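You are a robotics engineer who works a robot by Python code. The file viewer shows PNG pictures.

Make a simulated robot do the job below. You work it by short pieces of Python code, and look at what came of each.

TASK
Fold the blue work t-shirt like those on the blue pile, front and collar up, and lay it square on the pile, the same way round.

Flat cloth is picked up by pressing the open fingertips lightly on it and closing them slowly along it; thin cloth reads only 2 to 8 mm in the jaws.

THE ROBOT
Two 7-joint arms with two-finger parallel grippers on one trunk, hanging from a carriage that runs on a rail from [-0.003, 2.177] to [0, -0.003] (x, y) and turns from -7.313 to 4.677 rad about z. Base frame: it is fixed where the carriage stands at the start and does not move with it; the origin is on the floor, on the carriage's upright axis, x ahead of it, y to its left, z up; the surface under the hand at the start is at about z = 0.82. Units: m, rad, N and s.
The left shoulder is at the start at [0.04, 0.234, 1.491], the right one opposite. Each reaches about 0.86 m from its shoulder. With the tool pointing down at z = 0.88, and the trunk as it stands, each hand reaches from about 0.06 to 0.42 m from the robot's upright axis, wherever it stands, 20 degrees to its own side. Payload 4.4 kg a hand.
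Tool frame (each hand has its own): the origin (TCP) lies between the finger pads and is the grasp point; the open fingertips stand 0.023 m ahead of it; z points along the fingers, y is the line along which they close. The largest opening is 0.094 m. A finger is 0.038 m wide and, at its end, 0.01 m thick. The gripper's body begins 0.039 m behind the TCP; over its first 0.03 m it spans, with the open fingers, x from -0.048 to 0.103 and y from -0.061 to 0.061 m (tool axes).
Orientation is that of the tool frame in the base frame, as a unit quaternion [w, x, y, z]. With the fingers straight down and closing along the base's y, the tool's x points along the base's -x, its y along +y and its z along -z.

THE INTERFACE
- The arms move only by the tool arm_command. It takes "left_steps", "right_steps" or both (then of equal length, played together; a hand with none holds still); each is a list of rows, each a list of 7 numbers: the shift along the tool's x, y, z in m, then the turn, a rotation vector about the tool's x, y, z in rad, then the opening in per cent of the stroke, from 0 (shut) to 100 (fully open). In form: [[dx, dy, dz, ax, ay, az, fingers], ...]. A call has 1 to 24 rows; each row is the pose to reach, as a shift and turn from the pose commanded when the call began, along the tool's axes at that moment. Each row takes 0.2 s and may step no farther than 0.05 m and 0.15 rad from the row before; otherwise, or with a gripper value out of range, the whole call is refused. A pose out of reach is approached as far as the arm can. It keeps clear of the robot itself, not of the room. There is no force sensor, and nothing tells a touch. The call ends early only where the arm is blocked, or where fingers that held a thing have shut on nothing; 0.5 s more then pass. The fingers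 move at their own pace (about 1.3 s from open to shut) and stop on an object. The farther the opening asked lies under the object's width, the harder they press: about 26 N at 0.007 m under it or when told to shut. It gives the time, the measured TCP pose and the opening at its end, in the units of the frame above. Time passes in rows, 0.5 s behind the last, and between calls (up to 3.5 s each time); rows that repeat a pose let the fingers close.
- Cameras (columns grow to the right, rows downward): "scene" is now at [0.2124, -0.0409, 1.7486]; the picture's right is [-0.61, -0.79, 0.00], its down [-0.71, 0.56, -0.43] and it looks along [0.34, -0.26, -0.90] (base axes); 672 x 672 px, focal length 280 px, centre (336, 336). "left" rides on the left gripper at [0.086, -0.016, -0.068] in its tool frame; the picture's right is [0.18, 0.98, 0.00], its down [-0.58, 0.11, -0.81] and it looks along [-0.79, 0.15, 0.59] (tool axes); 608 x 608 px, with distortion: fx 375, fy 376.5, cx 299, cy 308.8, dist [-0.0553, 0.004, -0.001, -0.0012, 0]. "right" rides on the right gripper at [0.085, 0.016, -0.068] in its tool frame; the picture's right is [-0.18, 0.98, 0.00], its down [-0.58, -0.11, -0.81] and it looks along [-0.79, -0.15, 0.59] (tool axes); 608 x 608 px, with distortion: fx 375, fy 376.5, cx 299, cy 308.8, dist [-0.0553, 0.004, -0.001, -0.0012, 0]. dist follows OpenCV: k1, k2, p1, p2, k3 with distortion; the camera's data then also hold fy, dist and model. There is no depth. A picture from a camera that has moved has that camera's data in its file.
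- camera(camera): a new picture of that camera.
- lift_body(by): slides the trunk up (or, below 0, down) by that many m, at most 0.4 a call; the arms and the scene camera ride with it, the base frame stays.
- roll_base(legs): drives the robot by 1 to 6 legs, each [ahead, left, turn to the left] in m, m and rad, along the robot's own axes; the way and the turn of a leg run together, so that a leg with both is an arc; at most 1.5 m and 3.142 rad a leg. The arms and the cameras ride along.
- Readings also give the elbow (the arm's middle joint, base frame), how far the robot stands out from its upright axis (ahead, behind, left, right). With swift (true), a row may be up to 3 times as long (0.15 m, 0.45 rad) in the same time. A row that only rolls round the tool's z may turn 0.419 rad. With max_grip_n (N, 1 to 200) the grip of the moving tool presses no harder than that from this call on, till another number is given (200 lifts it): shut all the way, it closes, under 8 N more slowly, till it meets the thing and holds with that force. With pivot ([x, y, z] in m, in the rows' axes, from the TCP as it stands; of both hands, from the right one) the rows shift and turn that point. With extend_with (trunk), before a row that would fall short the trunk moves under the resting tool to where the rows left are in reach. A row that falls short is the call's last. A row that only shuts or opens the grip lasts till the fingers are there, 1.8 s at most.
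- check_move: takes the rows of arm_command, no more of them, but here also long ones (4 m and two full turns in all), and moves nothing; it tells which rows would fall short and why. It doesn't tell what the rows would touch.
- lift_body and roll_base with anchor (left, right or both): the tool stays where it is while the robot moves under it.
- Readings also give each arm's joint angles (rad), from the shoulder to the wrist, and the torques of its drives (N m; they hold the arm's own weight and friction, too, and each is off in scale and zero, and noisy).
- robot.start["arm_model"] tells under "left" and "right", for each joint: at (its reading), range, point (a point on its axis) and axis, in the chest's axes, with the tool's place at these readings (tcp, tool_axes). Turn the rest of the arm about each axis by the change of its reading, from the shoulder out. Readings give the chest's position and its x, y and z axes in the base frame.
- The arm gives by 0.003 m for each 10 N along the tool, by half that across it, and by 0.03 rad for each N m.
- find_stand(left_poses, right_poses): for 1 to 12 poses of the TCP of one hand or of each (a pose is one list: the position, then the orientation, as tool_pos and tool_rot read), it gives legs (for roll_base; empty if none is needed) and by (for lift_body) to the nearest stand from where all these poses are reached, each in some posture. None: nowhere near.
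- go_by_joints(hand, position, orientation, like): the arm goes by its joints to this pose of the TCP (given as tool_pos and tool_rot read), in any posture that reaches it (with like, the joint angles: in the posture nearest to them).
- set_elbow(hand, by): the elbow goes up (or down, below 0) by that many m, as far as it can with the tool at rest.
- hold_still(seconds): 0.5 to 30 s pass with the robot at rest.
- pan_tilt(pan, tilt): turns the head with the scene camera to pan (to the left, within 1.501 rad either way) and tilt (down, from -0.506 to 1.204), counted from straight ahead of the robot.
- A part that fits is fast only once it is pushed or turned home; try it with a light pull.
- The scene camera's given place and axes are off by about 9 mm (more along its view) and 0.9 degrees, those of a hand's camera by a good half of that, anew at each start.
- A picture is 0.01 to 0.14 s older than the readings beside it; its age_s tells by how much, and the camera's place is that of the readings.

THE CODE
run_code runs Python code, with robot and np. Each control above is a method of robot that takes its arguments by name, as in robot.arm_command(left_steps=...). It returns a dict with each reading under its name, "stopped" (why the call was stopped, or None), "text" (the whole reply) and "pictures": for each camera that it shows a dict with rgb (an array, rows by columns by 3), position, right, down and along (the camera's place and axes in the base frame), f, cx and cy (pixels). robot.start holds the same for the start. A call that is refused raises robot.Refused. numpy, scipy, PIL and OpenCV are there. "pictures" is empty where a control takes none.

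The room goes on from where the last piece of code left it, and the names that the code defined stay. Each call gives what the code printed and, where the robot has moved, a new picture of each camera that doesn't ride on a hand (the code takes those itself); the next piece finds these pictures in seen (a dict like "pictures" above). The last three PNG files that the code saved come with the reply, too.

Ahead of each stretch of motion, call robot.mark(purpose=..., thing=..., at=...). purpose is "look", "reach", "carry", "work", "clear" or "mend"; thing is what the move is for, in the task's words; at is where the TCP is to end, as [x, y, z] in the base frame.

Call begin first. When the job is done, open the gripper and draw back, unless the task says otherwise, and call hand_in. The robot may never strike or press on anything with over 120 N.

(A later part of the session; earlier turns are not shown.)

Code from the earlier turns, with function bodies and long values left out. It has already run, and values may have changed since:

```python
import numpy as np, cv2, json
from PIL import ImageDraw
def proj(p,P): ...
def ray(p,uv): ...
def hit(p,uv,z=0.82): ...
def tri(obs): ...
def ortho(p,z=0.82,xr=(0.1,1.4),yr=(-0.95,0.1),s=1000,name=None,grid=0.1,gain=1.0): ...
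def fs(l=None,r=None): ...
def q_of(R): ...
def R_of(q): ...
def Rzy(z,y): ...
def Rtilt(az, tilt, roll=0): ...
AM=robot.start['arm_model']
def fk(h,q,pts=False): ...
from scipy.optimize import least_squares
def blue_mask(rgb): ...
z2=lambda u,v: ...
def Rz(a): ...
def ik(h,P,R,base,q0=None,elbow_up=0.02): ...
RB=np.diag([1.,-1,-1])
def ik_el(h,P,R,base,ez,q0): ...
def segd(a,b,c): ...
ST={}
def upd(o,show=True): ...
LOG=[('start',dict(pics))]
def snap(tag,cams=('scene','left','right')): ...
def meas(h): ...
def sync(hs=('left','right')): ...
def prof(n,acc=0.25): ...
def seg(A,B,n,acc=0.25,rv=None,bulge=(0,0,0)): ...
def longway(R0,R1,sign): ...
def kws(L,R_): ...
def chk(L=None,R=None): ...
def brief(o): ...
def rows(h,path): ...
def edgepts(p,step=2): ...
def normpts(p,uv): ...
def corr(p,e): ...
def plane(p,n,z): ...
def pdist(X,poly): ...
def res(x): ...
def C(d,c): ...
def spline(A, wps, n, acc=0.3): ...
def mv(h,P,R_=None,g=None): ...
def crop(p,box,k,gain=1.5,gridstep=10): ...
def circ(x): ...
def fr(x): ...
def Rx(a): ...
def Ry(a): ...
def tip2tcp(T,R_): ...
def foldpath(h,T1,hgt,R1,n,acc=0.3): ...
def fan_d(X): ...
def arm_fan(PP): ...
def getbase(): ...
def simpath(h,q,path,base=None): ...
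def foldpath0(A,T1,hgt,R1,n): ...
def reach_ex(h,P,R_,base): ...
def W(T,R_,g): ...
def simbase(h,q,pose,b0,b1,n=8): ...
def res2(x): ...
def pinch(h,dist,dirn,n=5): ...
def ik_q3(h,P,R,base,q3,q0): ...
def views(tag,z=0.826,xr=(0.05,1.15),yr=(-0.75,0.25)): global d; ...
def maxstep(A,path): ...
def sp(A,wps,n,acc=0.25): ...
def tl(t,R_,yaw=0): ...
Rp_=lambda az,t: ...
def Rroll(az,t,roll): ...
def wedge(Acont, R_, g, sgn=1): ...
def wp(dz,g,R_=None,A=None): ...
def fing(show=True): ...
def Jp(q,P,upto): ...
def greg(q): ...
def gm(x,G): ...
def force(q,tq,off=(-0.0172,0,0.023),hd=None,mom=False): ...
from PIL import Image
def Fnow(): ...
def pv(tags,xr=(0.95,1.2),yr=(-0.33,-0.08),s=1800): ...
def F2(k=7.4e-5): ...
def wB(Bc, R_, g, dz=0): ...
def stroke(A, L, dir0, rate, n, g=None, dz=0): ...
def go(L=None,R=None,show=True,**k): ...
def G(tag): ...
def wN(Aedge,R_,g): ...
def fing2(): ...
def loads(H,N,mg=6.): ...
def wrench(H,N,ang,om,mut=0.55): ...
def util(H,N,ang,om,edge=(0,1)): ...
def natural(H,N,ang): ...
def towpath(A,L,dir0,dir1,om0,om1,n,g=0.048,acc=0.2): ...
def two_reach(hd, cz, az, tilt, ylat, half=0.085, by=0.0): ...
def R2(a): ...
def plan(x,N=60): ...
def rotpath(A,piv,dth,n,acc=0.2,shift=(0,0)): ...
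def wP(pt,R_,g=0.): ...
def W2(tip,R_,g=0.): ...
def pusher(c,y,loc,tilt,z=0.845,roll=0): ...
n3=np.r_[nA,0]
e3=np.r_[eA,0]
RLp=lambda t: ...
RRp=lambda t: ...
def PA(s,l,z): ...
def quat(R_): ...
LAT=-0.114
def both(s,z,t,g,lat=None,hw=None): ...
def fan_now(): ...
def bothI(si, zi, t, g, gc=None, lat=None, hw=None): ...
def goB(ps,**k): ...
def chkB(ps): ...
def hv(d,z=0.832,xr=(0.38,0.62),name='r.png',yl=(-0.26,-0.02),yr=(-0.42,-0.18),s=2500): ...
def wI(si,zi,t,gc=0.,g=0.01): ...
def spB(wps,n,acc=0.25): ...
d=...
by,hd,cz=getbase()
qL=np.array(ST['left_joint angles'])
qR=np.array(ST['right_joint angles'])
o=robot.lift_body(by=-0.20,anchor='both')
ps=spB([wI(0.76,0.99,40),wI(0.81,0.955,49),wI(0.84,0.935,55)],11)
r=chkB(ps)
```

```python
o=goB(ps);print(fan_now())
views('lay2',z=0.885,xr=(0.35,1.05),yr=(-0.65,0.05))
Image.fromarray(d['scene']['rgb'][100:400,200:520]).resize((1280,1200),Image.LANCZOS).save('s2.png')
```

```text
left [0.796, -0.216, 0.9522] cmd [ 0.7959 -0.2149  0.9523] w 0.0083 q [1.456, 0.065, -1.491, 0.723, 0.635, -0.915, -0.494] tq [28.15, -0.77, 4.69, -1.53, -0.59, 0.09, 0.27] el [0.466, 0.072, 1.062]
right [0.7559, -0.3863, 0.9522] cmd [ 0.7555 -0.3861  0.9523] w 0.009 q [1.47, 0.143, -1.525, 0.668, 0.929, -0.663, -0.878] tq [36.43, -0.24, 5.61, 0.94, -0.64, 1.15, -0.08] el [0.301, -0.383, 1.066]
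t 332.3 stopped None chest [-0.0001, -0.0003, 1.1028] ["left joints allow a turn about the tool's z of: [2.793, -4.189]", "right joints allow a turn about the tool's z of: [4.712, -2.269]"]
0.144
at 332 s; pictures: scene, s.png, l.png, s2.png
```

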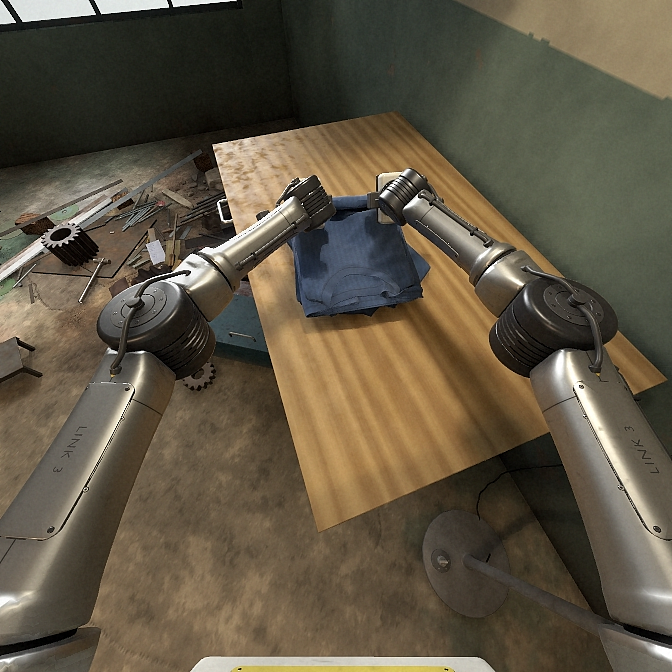

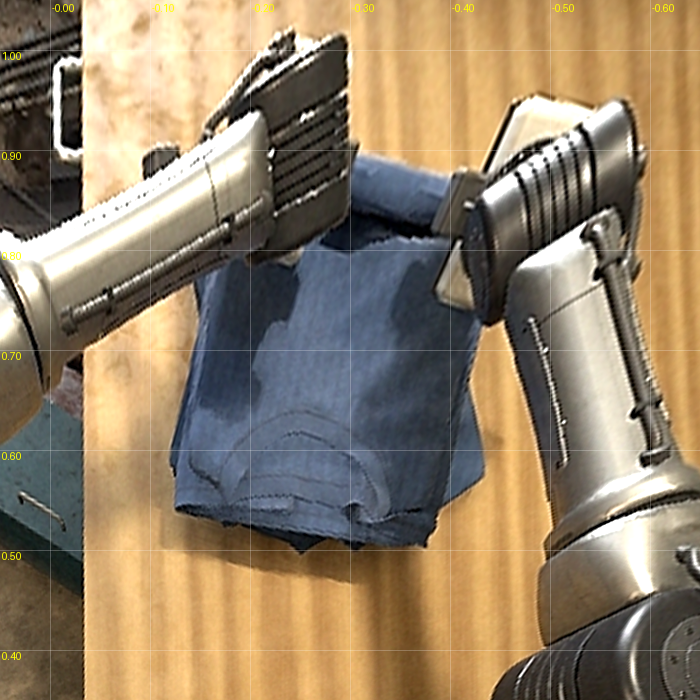

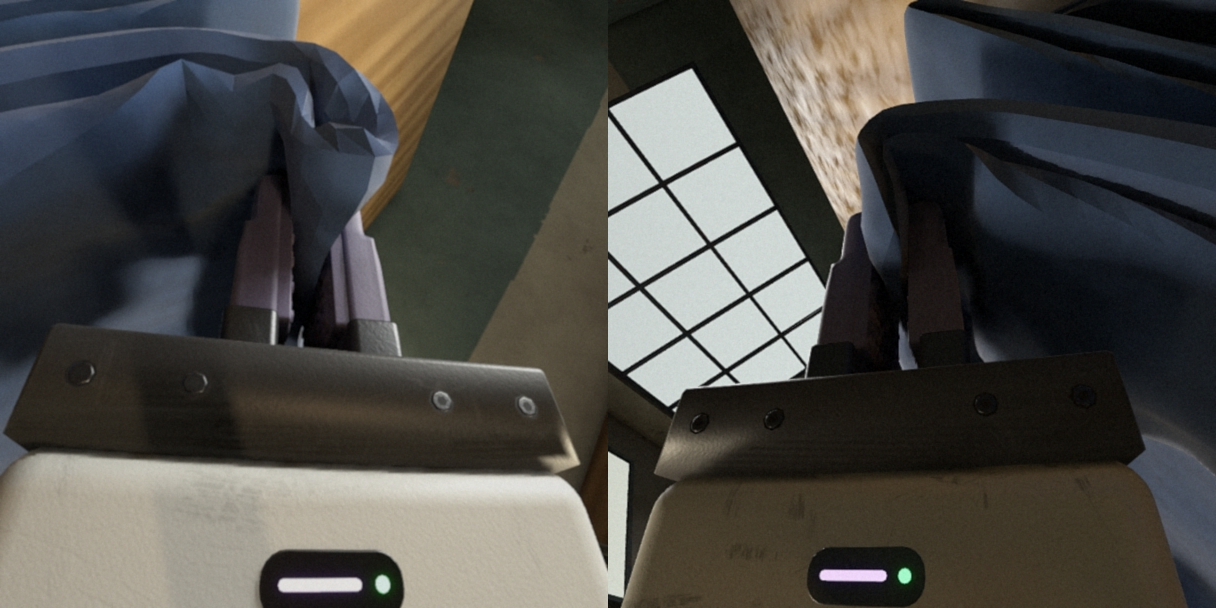

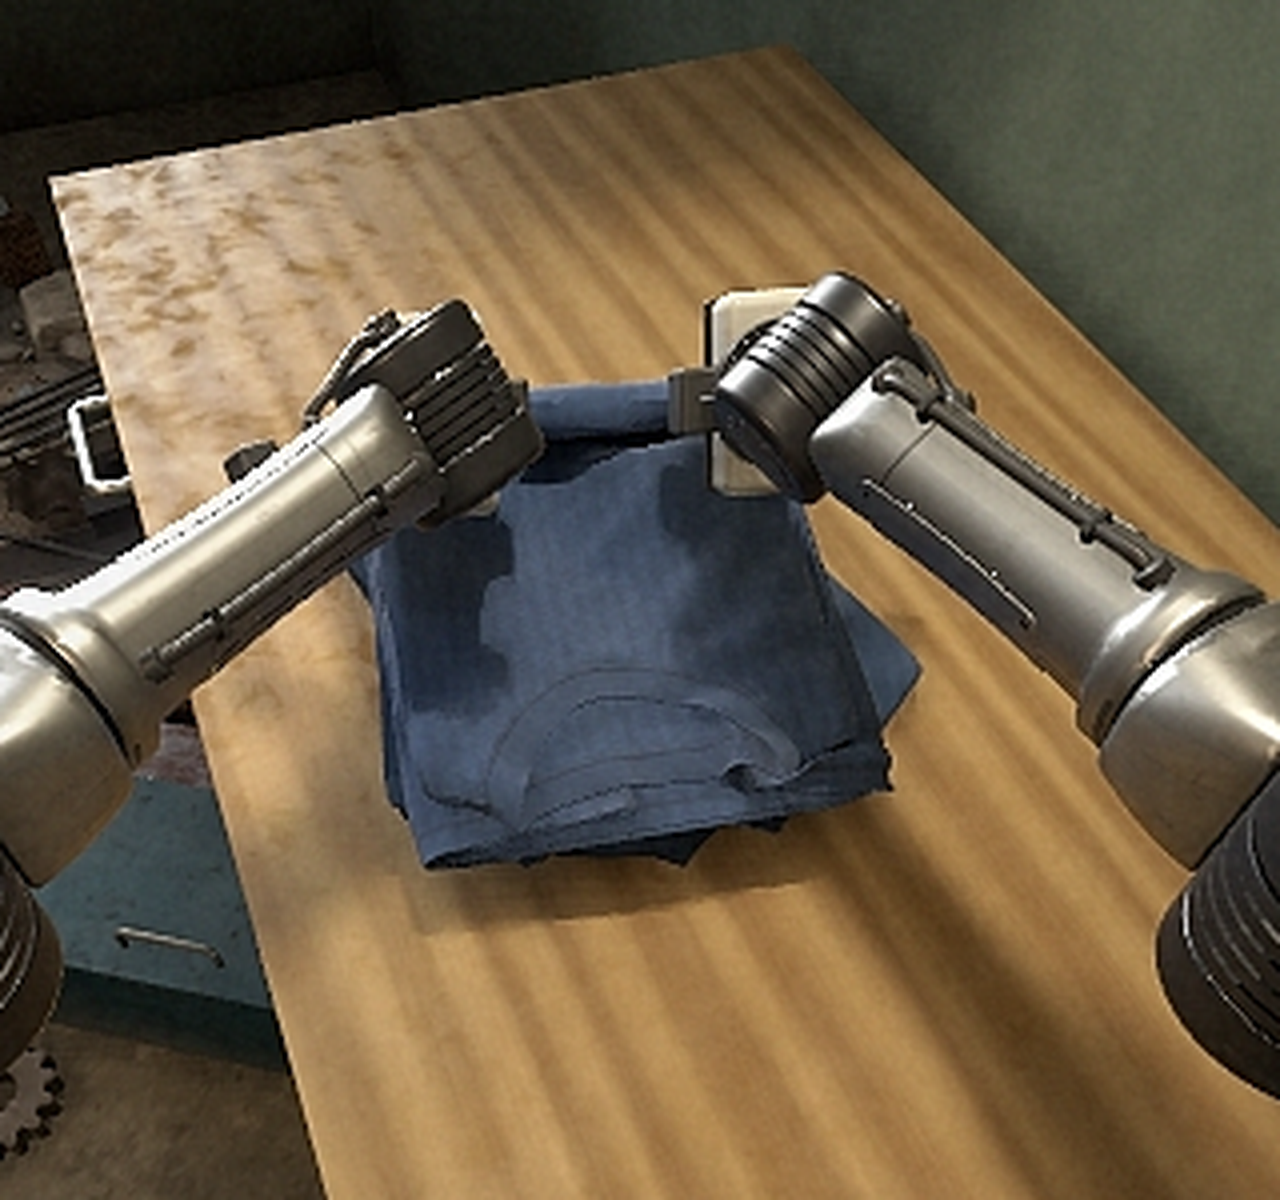

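```python
def overlay(p,polys,scale=2,crop=None,gain=1.5):
    im=Image.fromarray(np.clip(p['rgb']*gain,0,255).astype(np.uint8)).resize((p['rgb'].shape[1]*scale,p['rgb'].shape[0]*scale),Image.LANCZOS)
    D=ImageDraw.Draw(im)
    for P_,col in polys:
        P_=np.array(P_,float);Q=np.concatenate([np.linspace(P_[i],P_[i+1],20) for i in range(len(P_)-1)])
        ok=((Q-np.array(p['position']))@np.array(p['along']))>0.02
        uv=(proj(p,Q)+0.5)*scale
        for i in range(len(Q)-1):
            if ok[i] and ok[i+1] and np.abs(uv[i]).max()<3000: D.line([tuple(uv[i]),tuple(uv[i+1])],fill=col,width=1)
    if crop: im=im.crop([c*scale for c in crop])
    return im
top=[PA(0.923,0.021,0.876),PA(0.923,-0.249,0.876),PA(0.61,-0.249,0.876),PA(0.561,-0.194,0.876),PA(0.561,-0.034,0.876),PA(0.61,0.021,0.876),PA(0.923,0.021,0.876)]
overlay(C(d,'scene'),[(top,(255,0,0))],5,(250,160,470,350)).save('s2.png')
Image.fromarray(np.hstack([np.array(overlay(C(d,c),[(top,(255,0,0))],1,gain=1.8)) for c in('left','right')])).save('l.png')
```

```text
at 332 s; pictures: s2.png, l.png
```

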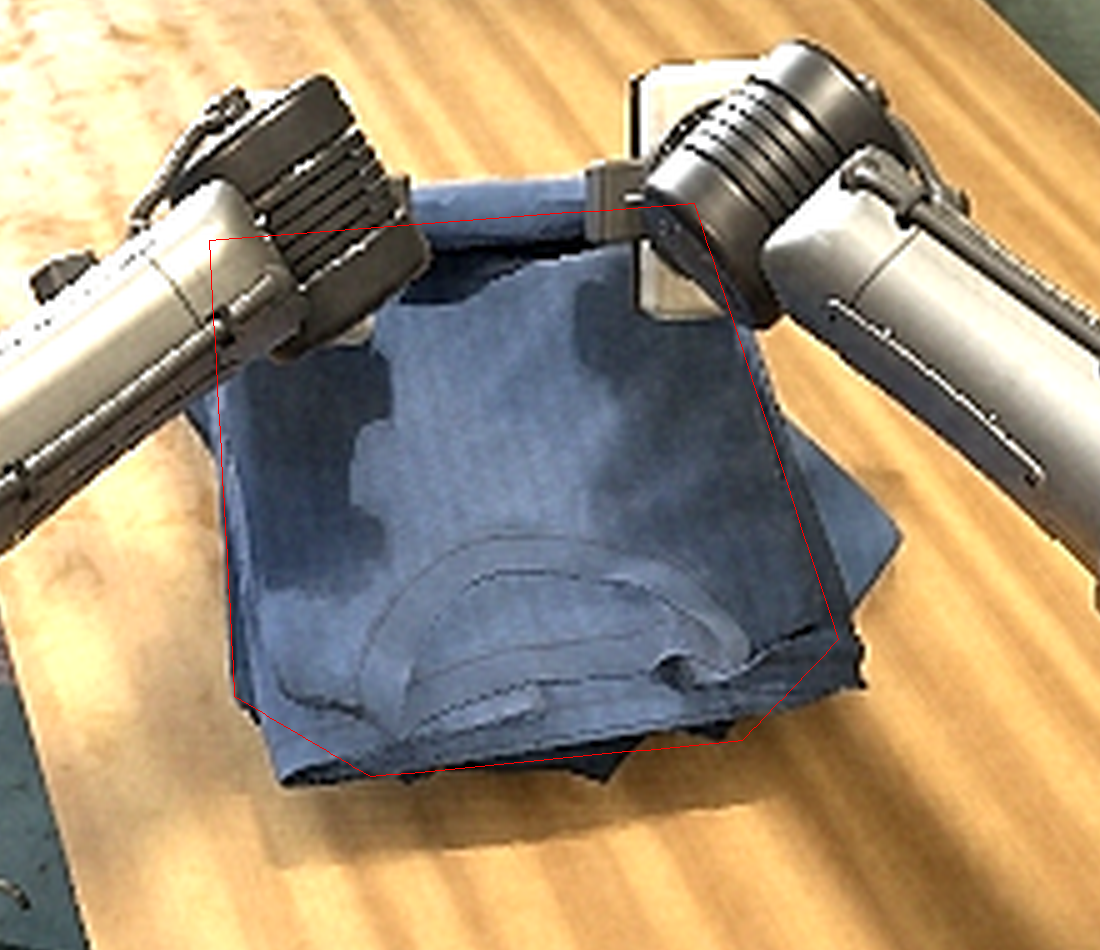

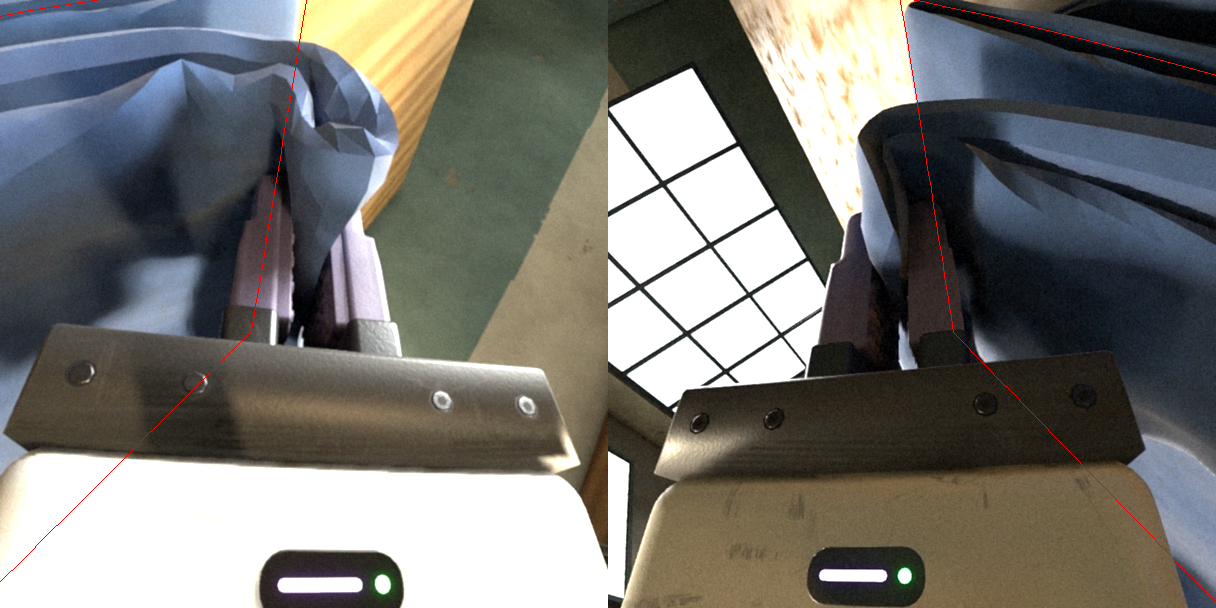

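```python
L2=LAT+0.003
ps=spB([bothI(0.861,0.932,60,0.01,0.,lat=L2)],4)
ps+=[ps[-1]]
ps2=[bothI(0.861,0.932,60+7*a,0.01+0.036*a,(46*min(1,a*2+0.2)),lat=L2) for a in (0.0,0.2,0.5,0.8,1.0)]
r=chkB(ps+ps2)
if 'every row' in r['text']:
    robot.mark(purpose='carry',thing='blue work t-shirt',at=list(map(float,np.round(ps[-1][1][0],3))))
    o=goB(ps[:-1])
    d=snap('lay3')
    overlay(C(d,'scene'),[(top,(255,0,0))],5,(250,160,470,350)).save('s2.png')
    Image.fromarray(np.hstack([np.array(overlay(C(d,c),[(top,(255,0,0))],1,gain=1.8)) for c in('left','right')])).save('l.png')
```

```text
CHECK every row is in reach
left [0.8153, -0.2174, 0.9475] cmd [ 0.8157 -0.2164  0.9478] w 0.0083 q [1.44, 0.014, -1.506, 0.588, 0.559, -0.791, -0.466] tq [28.73, -1.8, 4.41, -1.33, -0.68, 0.1, 0.3] el [0.458, 0.055, 1.056]
right [0.7751, -0.3882, 0.9485] cmd [ 0.7752 -0.3877  0.9478] w 0.009 q [1.45, 0.047, -1.513, 0.469, 0.915, -0.524, -0.925] tq [35.76, -0.82, 5.12, 1.16, -0.52, 1.38, -0.04] el [0.313, -0.349, 1.059]
t 333.5 stopped None chest [-0.0002, -0.0005, 1.1028] ["left joints allow a turn about the tool's z of: [2.793, -3.84]", "right joints allow a turn about the tool's z of: [4.363, -2.094]"]
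at 333 s; pictures: scene, s2.png, l.png
```

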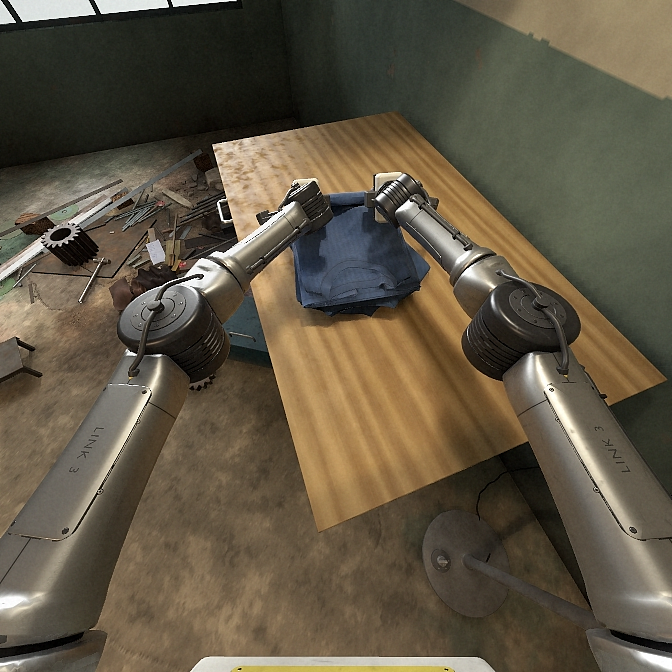

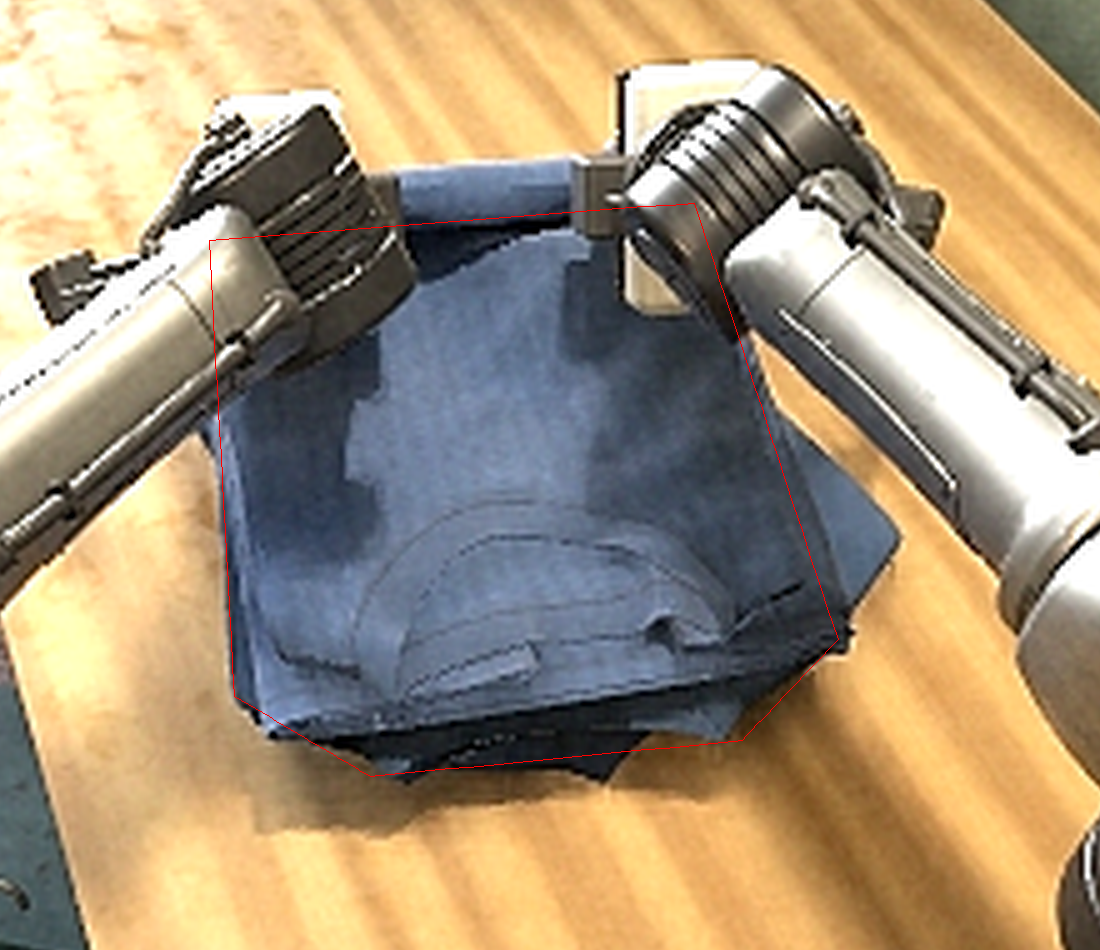

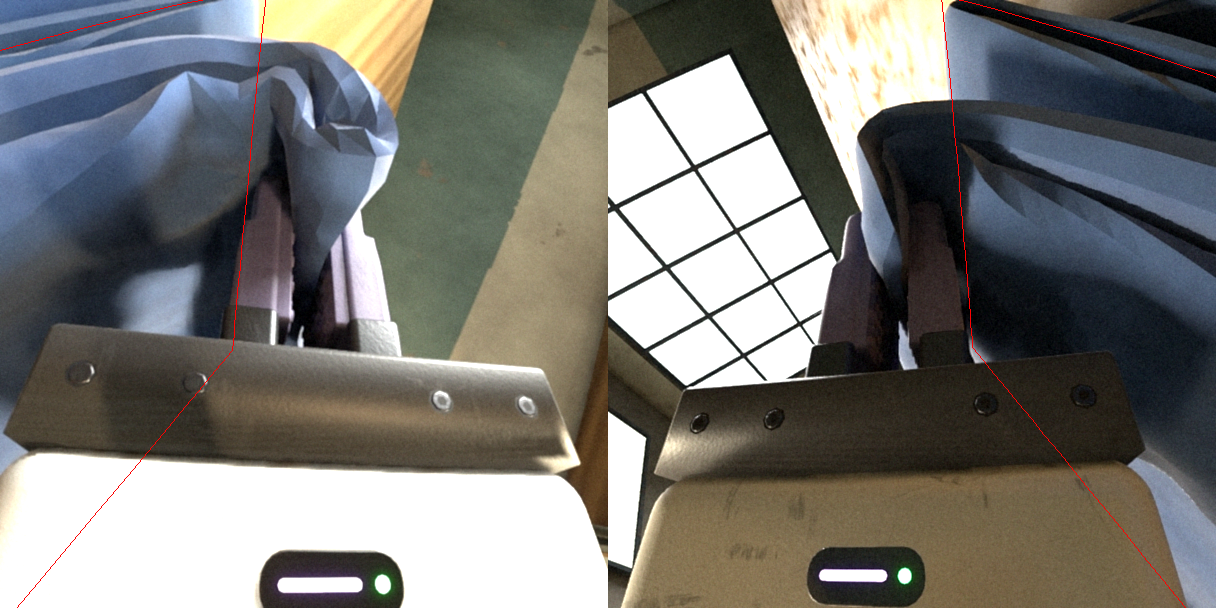

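```python
robot.mark(purpose='clear',thing='blue work t-shirt',at=list(map(float,np.round(ps2[-1][1][0],3))))
o=goB(ps2)
d=snap('lay4')
overlay(C(d,'scene'),[(top,(255,0,0))],5,(250,160,470,350)).save('s2.png')
Image.fromarray(np.hstack([np.array(overlay(C(d,c),[(top,(255,0,0))],1,gain=1.8)) for c in('left','right')])).save('l.png')
```

```text
left [0.8212, -0.2182, 0.9621] cmd [ 0.8208 -0.2177  0.9622] w 0.0435 q [1.442, 0.031, -1.536, 0.627, 0.394, -0.754, -0.311] tq [27.95, -0.68, 4.55, -1.46, -0.59, 0.14, 0.29] el [0.461, 0.061, 1.056]
right [0.7813, -0.3886, 0.9631] cmd [ 0.7803 -0.3889  0.9622] w 0.0432 q [1.45, 0.068, -1.536, 0.515, 0.709, -0.445, -0.712] tq [35.63, -0.84, 4.73, 0.98, -0.56, 0.97, -0.09] el [0.311, -0.356, 1.059]
t 335.3 stopped None chest [0.0001, -0.0002, 1.1028] ["left joints allow a turn about the tool's z of: [2.967, -4.014]", "right joints allow a turn about the tool's z of: [5.061, -2.793]"]
at 335 s; pictures: scene, s2.png, l.png
```

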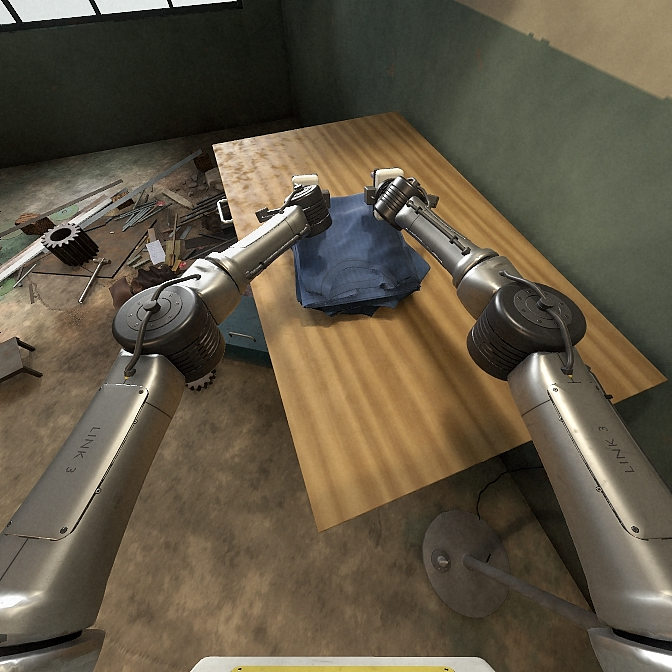

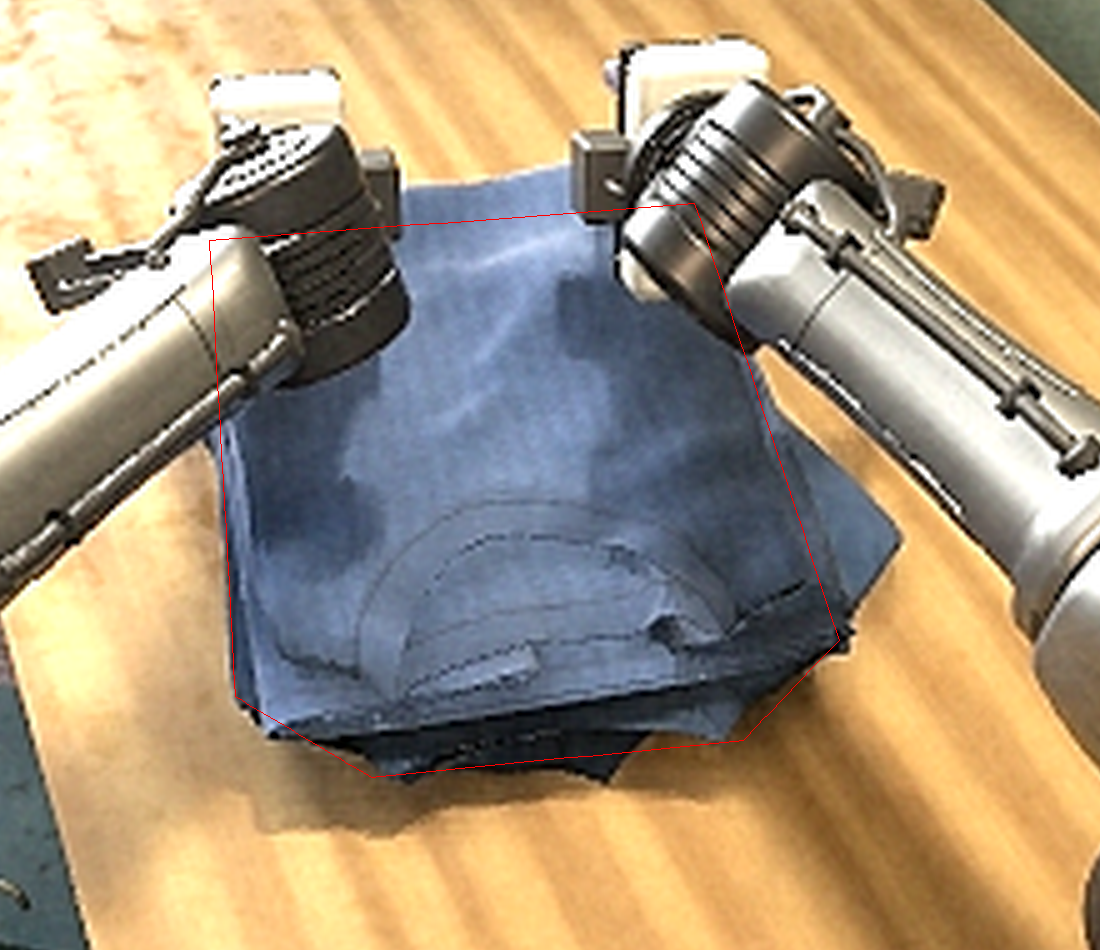

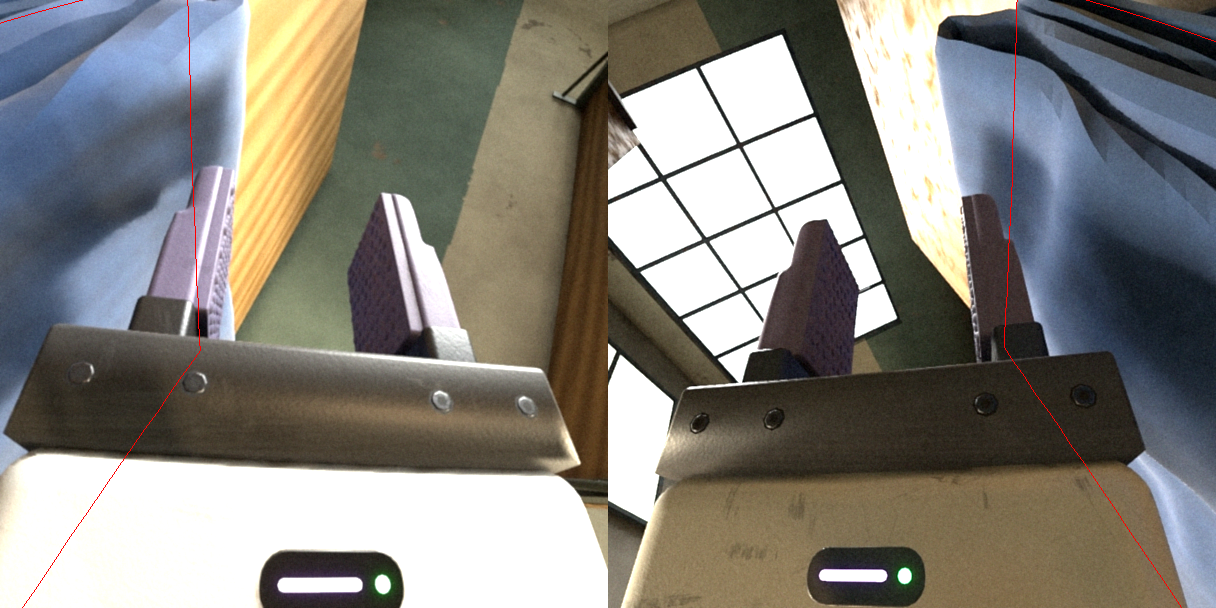

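```python
wps=[both(0.80,1.0,58,70.,LAT,0.11),both(0.68,1.04,32,100.,LAT,0.17)]
ps=spB(wps,8)
r=chkB(ps)
by,hd,cz=getbase()
q,e1,e2,PP=ik_el('right',wps[-1][1][0],wps[-1][1][1],(by,hd,cz),cz+0.02,ST['right_joint angles']);print(arm_fan(PP),PP[3],q)
if 'every row' in r['text'] and arm_fan(PP)>0.09:
    robot.mark(purpose='clear',thing='blue work t-shirt',at=list(map(float,np.round(ps[-1][1][0],3))))
    o=goB(ps);print(fan_now())
    d=snap('lay5')
    overlay(C(d,'scene'),[(top,(255,0,0))],5,(250,160,470,350)).save('s2.png')
    Image.fromarray(np.hstack([np.array(overlay(C(d,c),[(top,(255,0,0))],1,gain=1.5)) for c in('left','right')])).save('l.png')
```

```text
CHECK every row is in reach
0.08793028267453341 [ 0.20689021 -0.51470527  1.12281501] [ 1.61862974  0.57833827 -1.43350758  1.34086655  1.23282    -1.29313692
 -0.9018464 ]
at 335 s; pictures: scene
```

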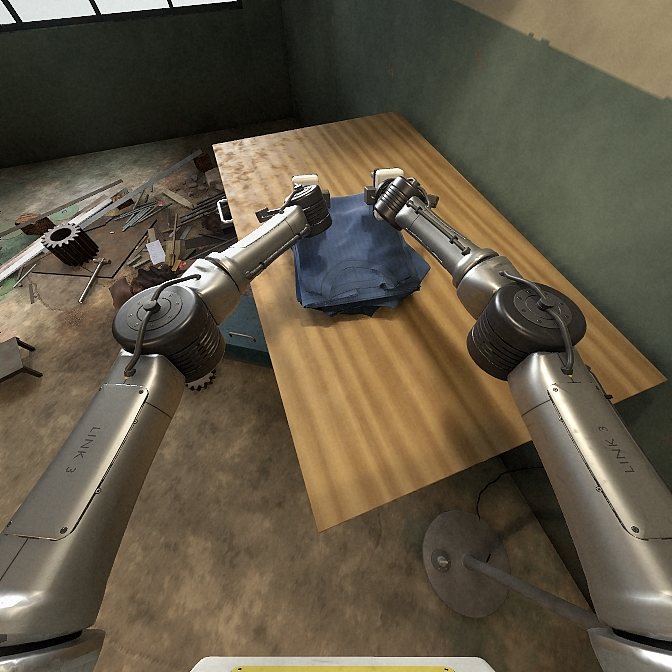

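```python
wps=[both(0.80,1.0,58,70.,LAT,0.11),both(0.715,1.04,33,100.,LAT,0.155)]
ps=spB(wps,7)
r=chkB(ps)
fs=[]
for ez in(-0.05,0.0,0.05):
    q,e1,e2,PP=ik_el('right',wps[-1][1][0],wps[-1][1][1],(by,hd,cz),cz+ez,ST['right_joint angles']);print(arm_fan(PP),PP[3],q);fs.append(arm_fan(PP))
if 'every row' in r['text'] and min(fs)>0.10:
    robot.mark(purpose='clear',thing='blue work t-shirt',at=list(map(float,np.round(ps[-1][1][0],3))))
    o=goB(ps);print(fan_now())
    d=snap('lay5')
    overlay(C(d,'scene'),[(top,(255,0,0))],5,(250,160,470,350)).save('s2.png')
    Image.fromarray(np.hstack([np.array(overlay(C(d,c),[(top,(255,0,0))],1,gain=1.5)) for c in('left','right')])).save('l.png')
```

```text
CHECK every row is in reach
0.11558681434302188 [ 0.25068722 -0.46408912  1.05292007] [ 1.37900235  0.38201959 -0.93588074  1.16660796  0.87866364 -1.48652944
 -1.0999771 ]
0.1116367113244423 [ 0.23887758 -0.48343569  1.10283862] [ 1.54629874  0.45751676 -1.29021038  1.16665007  1.13127883 -1.32218497
 -0.99436991]
0.11358233025949757 [ 0.23189468 -0.48619318  1.15277006] [ 1.72085666  0.47478399 -1.63190491  1.16670661  1.35993109 -1.15243013
 -0.93389081]
left [0.7053, -0.1254, 1.0395] cmd [ 0.7053 -0.1246  1.04  ] w 0.0925 q [1.62, 0.393, -1.436, 1.306, 1.08, -1.426, -0.543] tq [25.83, -0.7, 8.04, -2.12, -0.29, -0.05, 0.18] el [0.493, 0.192, 1.123]
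right [0.6339, -0.4265, 1.0406] cmd [ 0.6339 -0.4263  1.04  ] w 0.0925 q [1.684, 0.476, -1.553, 1.168, 1.306, -1.196, -0.942] tq [32.88, -1.09, 8.38, -1.17, -0.41, 0.56, -0.18] el [0.233, -0.487, 1.141]
t 337.3 stopped None chest [0.0001, -0.0004, 1.1012] ["left joints allow a turn about the tool's z of: [2.443, -4.538]", "right joints allow a turn about the tool's z of: [4.014, -2.094]"]
0.112
at 337 s; pictures: scene, s2.png, l.png
```

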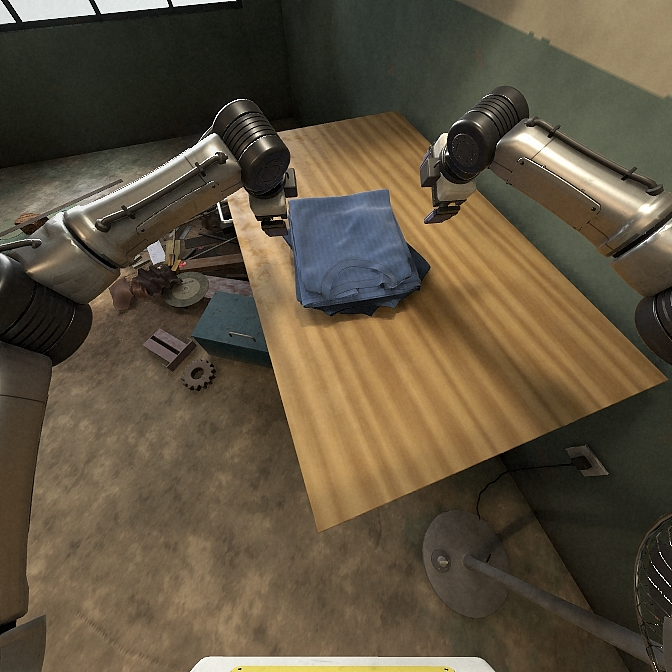

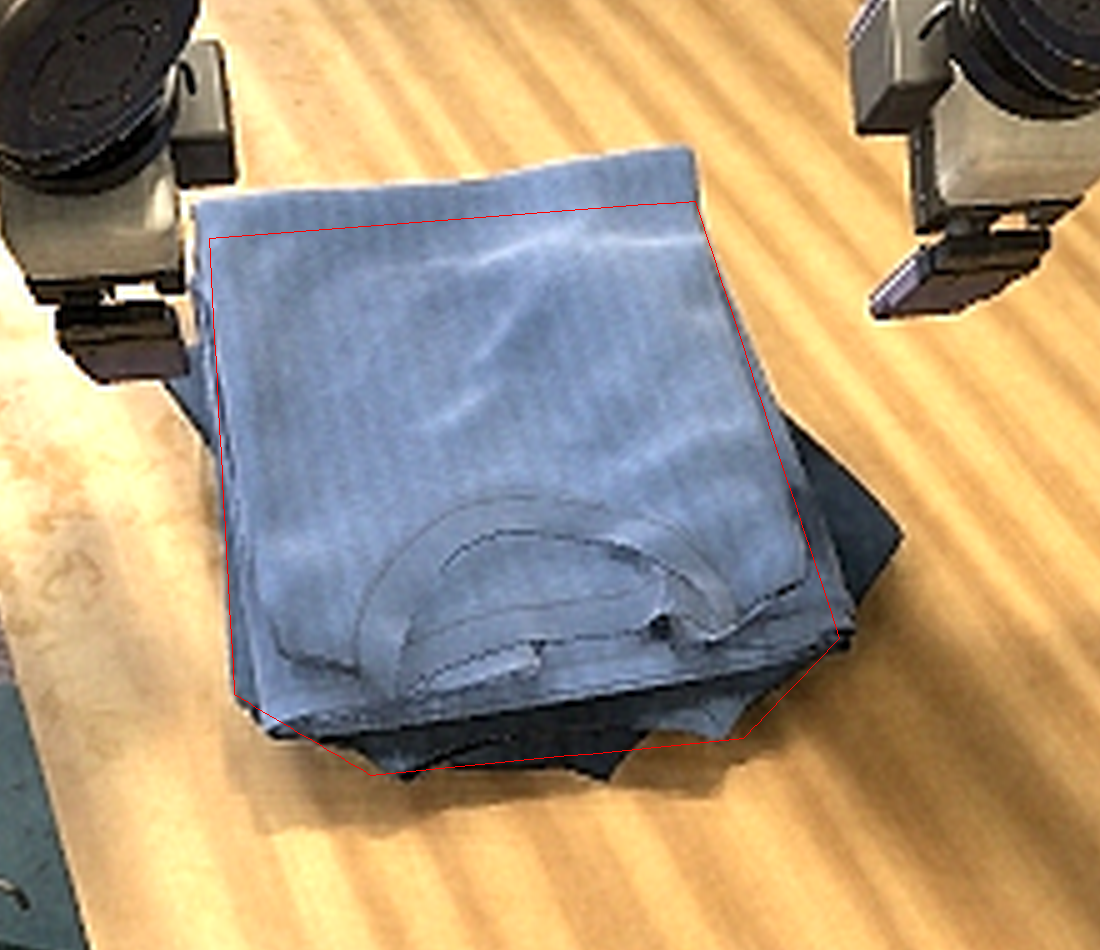

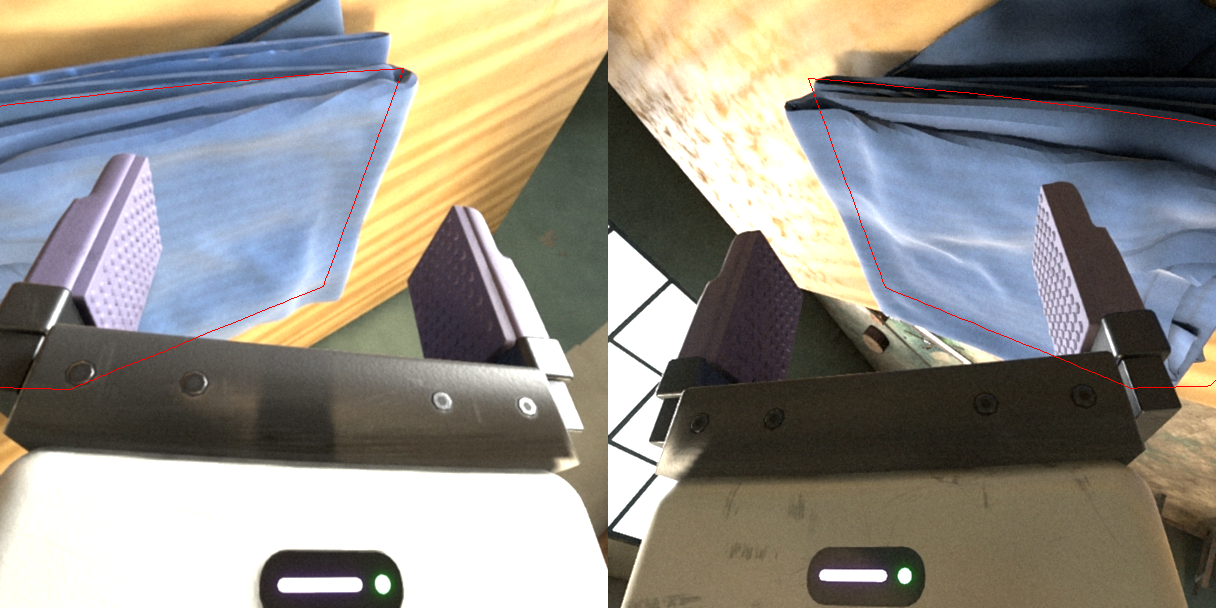

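```python
def rayof(p,uv):
    # numeric inverse of proj
    o_=np.array(p['position']);ax=np.array([p['right'],p['down'],p['along']])
    f=lambda a: proj(p,(o_+np.array([a[0],a[1],1.])@ax)[None])[0]-np.array(uv)
    a=least_squares(f,[0,0]).x;v=np.array([a[0],a[1],1.])@ax
    return o_,v/np.linalg.norm(v)
def tri3(obs):
    A=np.zeros((3,3));b=np.zeros(3);rs=[rayof(p,uv) for p,uv in obs]
    for o_,v in rs:
        M=np.eye(3)-np.outer(v,v);A+=M;b+=M@o_
    X=np.linalg.solve(A,b);return X,[round(float(np.linalg.norm((np.eye(3)-np.outer(v,v))@(X-o_))),4) for o_,v in rs]
def onz(p,uv,z):
    o_,v=rayof(p,uv);return o_+v*(z-o_[2])/v[2]
sl=lambda X:np.round([X@n3,X@e3,X[2]],3)
S_=lambda u,v:(u/5+250-0.5,v/5+160-0.5)
cs,cl,cr=[C(d,c) for c in('scene','left','right')]
for nm,obs in [('foldL',[(cs,S_(195,203)),(cl,(415,82)),(cr,(272,305))]),('foldR',[(cs,S_(692,147)),(cl,(338,300)),(cr,(178,105))])]:
    X,e=tri3(obs);print(nm,sl(X),e)
for nm,uv,z in [('neckL',(402,697),0.9),('neckR',(712,641),0.9),('shL',(280,652),0.9),('shR',(803,580),0.9),('hemL',(270,735),0.882),('hemR',(853,632),0.882),('collar front',(540,492),0.9),('botR',(903,535),0.838),('botneck',(608,778),0.83),('topneckR',(728,737),0.876)]:
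    print(nm,sl(onz(cs,S_(*uv),z)))
for nm,p,uv,z in [('top foldL',cl,(403,70),0.872),('mid foldL',cl,(389,35),0.853),('top foldR',cr,(208,80),0.872)]:
    print(nm,sl(onz(p,uv,z)))
Image.fromarray(np.clip(d['scene']['rgb'][240:330,285:435]*1.7,0,255).astype(np.uint8)).resize((1200,720),Image.LANCZOS).save('s2.png')
Image.fromarray(np.hstack([np.array(Image.fromarray(np.clip(d[c]['rgb'][:400]*1.6,0,255).astype(np.uint8)).resize((912,600),Image.LANCZOS)) for c in('left','right')])).save('l.png')
p0=C([l[1] for l in LOG if l[0]=='face5'][-1],'scene')
Image.fromarray(np.clip(p0['rgb']*1.3,0,255).astype(np.uint8)).resize((1344,1344),Image.LANCZOS).crop((400,350,1000,950)).resize((1200,1200),Image.LANCZOS).save('r.png')
```

```text
foldL [0.912 0.024 0.903] [0.002, 0.0021, 0.0006]
foldR [ 0.923 -0.242  0.907] [0.0007, 0.0003, 0.001]
neckL [ 0.582 -0.05   0.9  ]
neckR [ 0.596 -0.184  0.9  ]
shL [ 0.612 -0.001  0.9  ]
shR [ 0.625 -0.23   0.9  ]
hemL [0.582 0.007 0.882]
hemR [ 0.608 -0.253  0.882]
collar front [ 0.69  -0.124  0.9  ]
botR [ 0.701 -0.315  0.838]
botneck [ 0.578 -0.143  0.83 ]
topneckR [ 0.563 -0.188  0.876]
top foldL [0.929 0.018 0.872]
mid foldL [0.921 0.036 0.853]
top foldR [ 0.919 -0.246  0.872]
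at 337 s; pictures: s2.png, l.png, r.png
```

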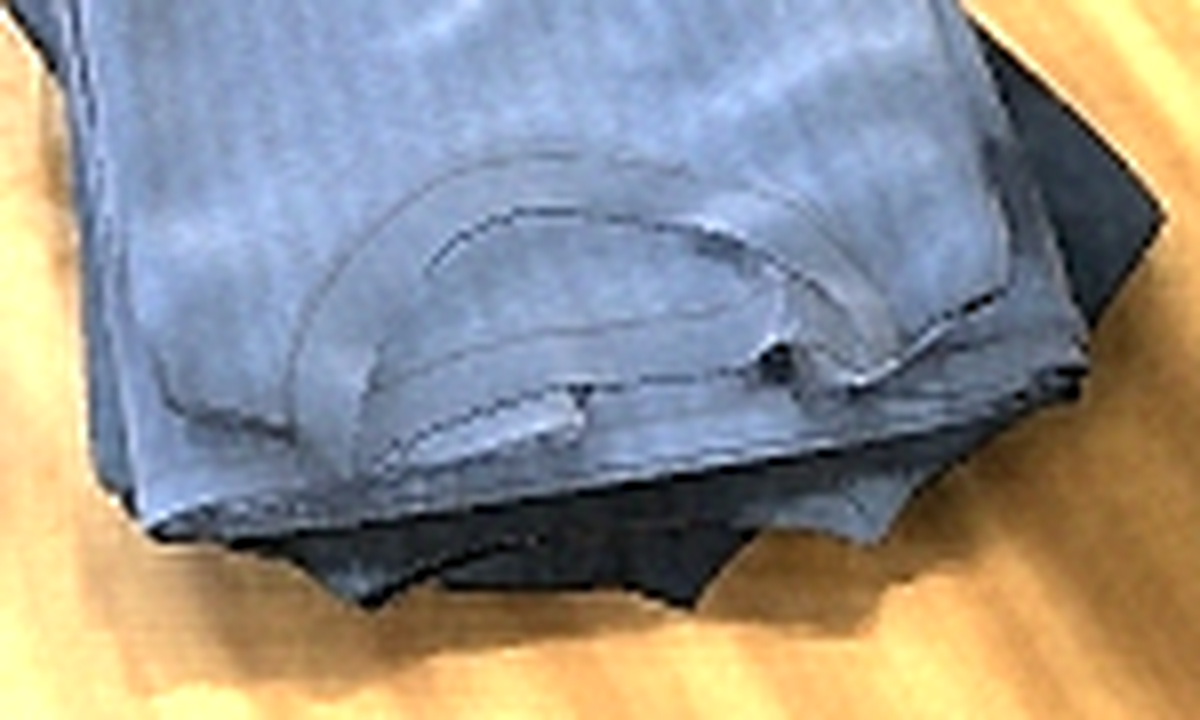

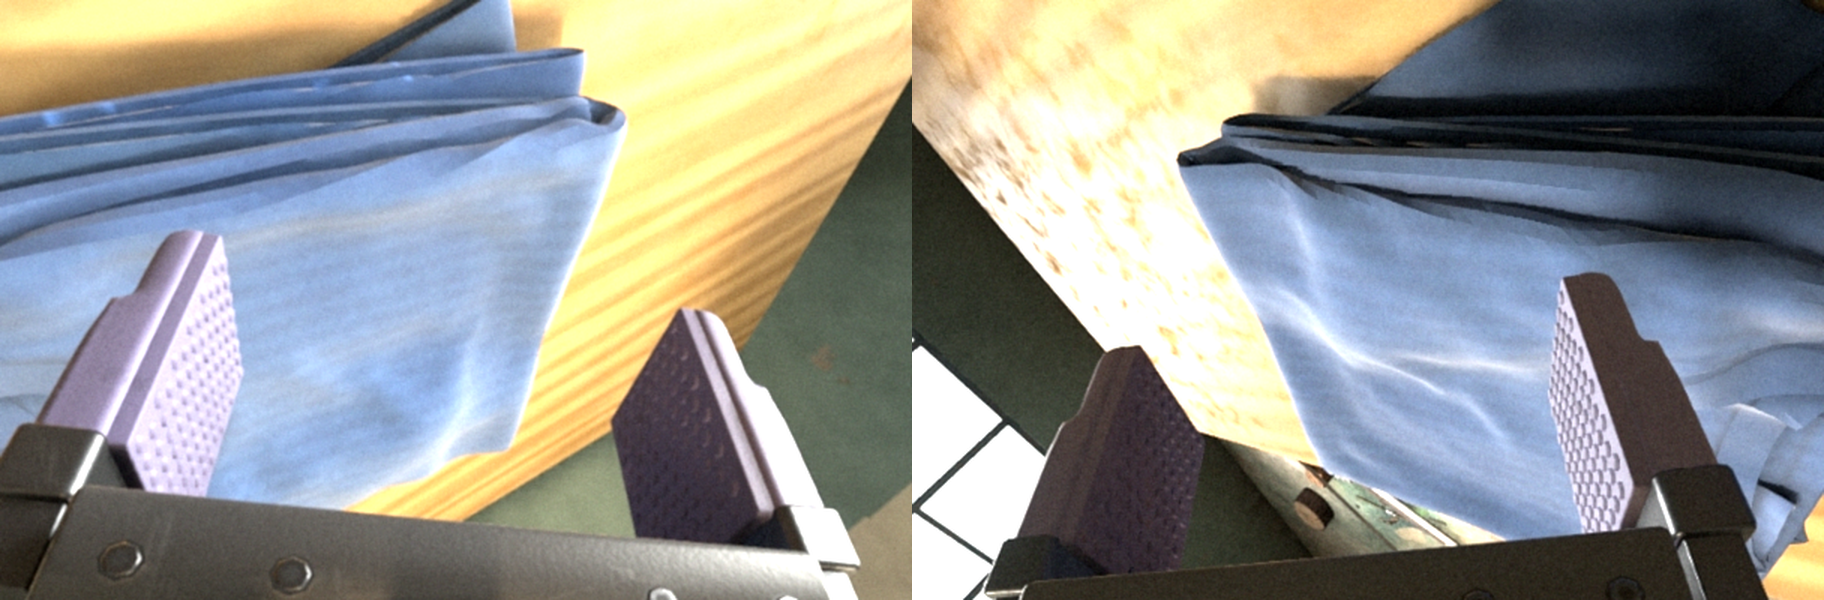

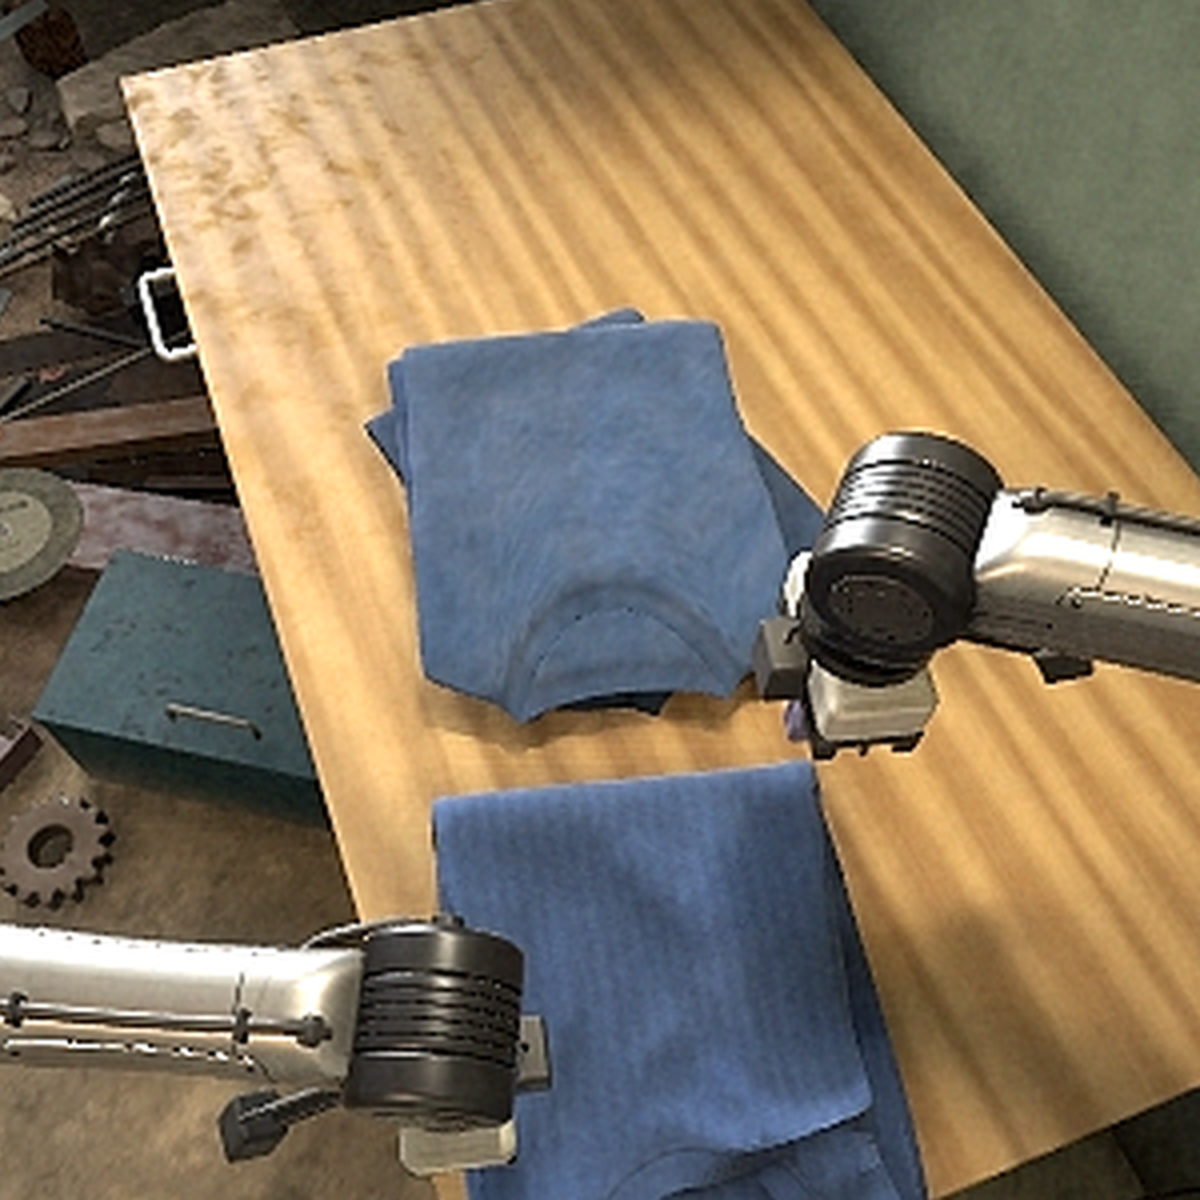

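```python
def lg(tag): return [l[1] for l in LOG if l[0]==tag][-1]
ims=[lg(t)['scene']['rgb'] for t in('start','out5','low5','tow1')]
Image.fromarray(np.vstack([np.hstack(ims[:2]),np.hstack(ims[2:])])).save('s2.png')
for t in('out5','low5','tow1','push6'):
    dd=lg(t);print(t,{c:np.round(dd[c]['position'],2).tolist() for c in dd},np.round(dd['scene']['along'],2))
print(RB)
```

```text
out5 {'scene': [0.23, -0.05, 1.65], 'left': [0.32, 0.09, 1.06], 'right': [0.71, -0.21, 1.07]} [ 0.51 -0.16 -0.84]
low5 {'scene': [0.14, 0.12, 1.34], 'left': [-0.02, 0.33, 0.74], 'right': [0.91, -0.19, 1.08]} [ 0.63 -0.19 -0.75]
tow1 {'scene': [0.14, 0.12, 1.31], 'left': [-0.01, 0.33, 0.7], 'right': [0.87, -0.15, 0.92]} [ 0.63 -0.19 -0.75]
push6 {'scene': [0.17, 0.09, 1.38], 'left': [0.06, 0.32, 0.77], 'right': [0.8, -0.06, 0.92]} [ 0.57 -0.34 -0.75]
[[ 1.  0.  0.]
 [ 0. -1.  0.]
 [ 0.  0. -1.]]
at 337 s; pictures: s2.png
```

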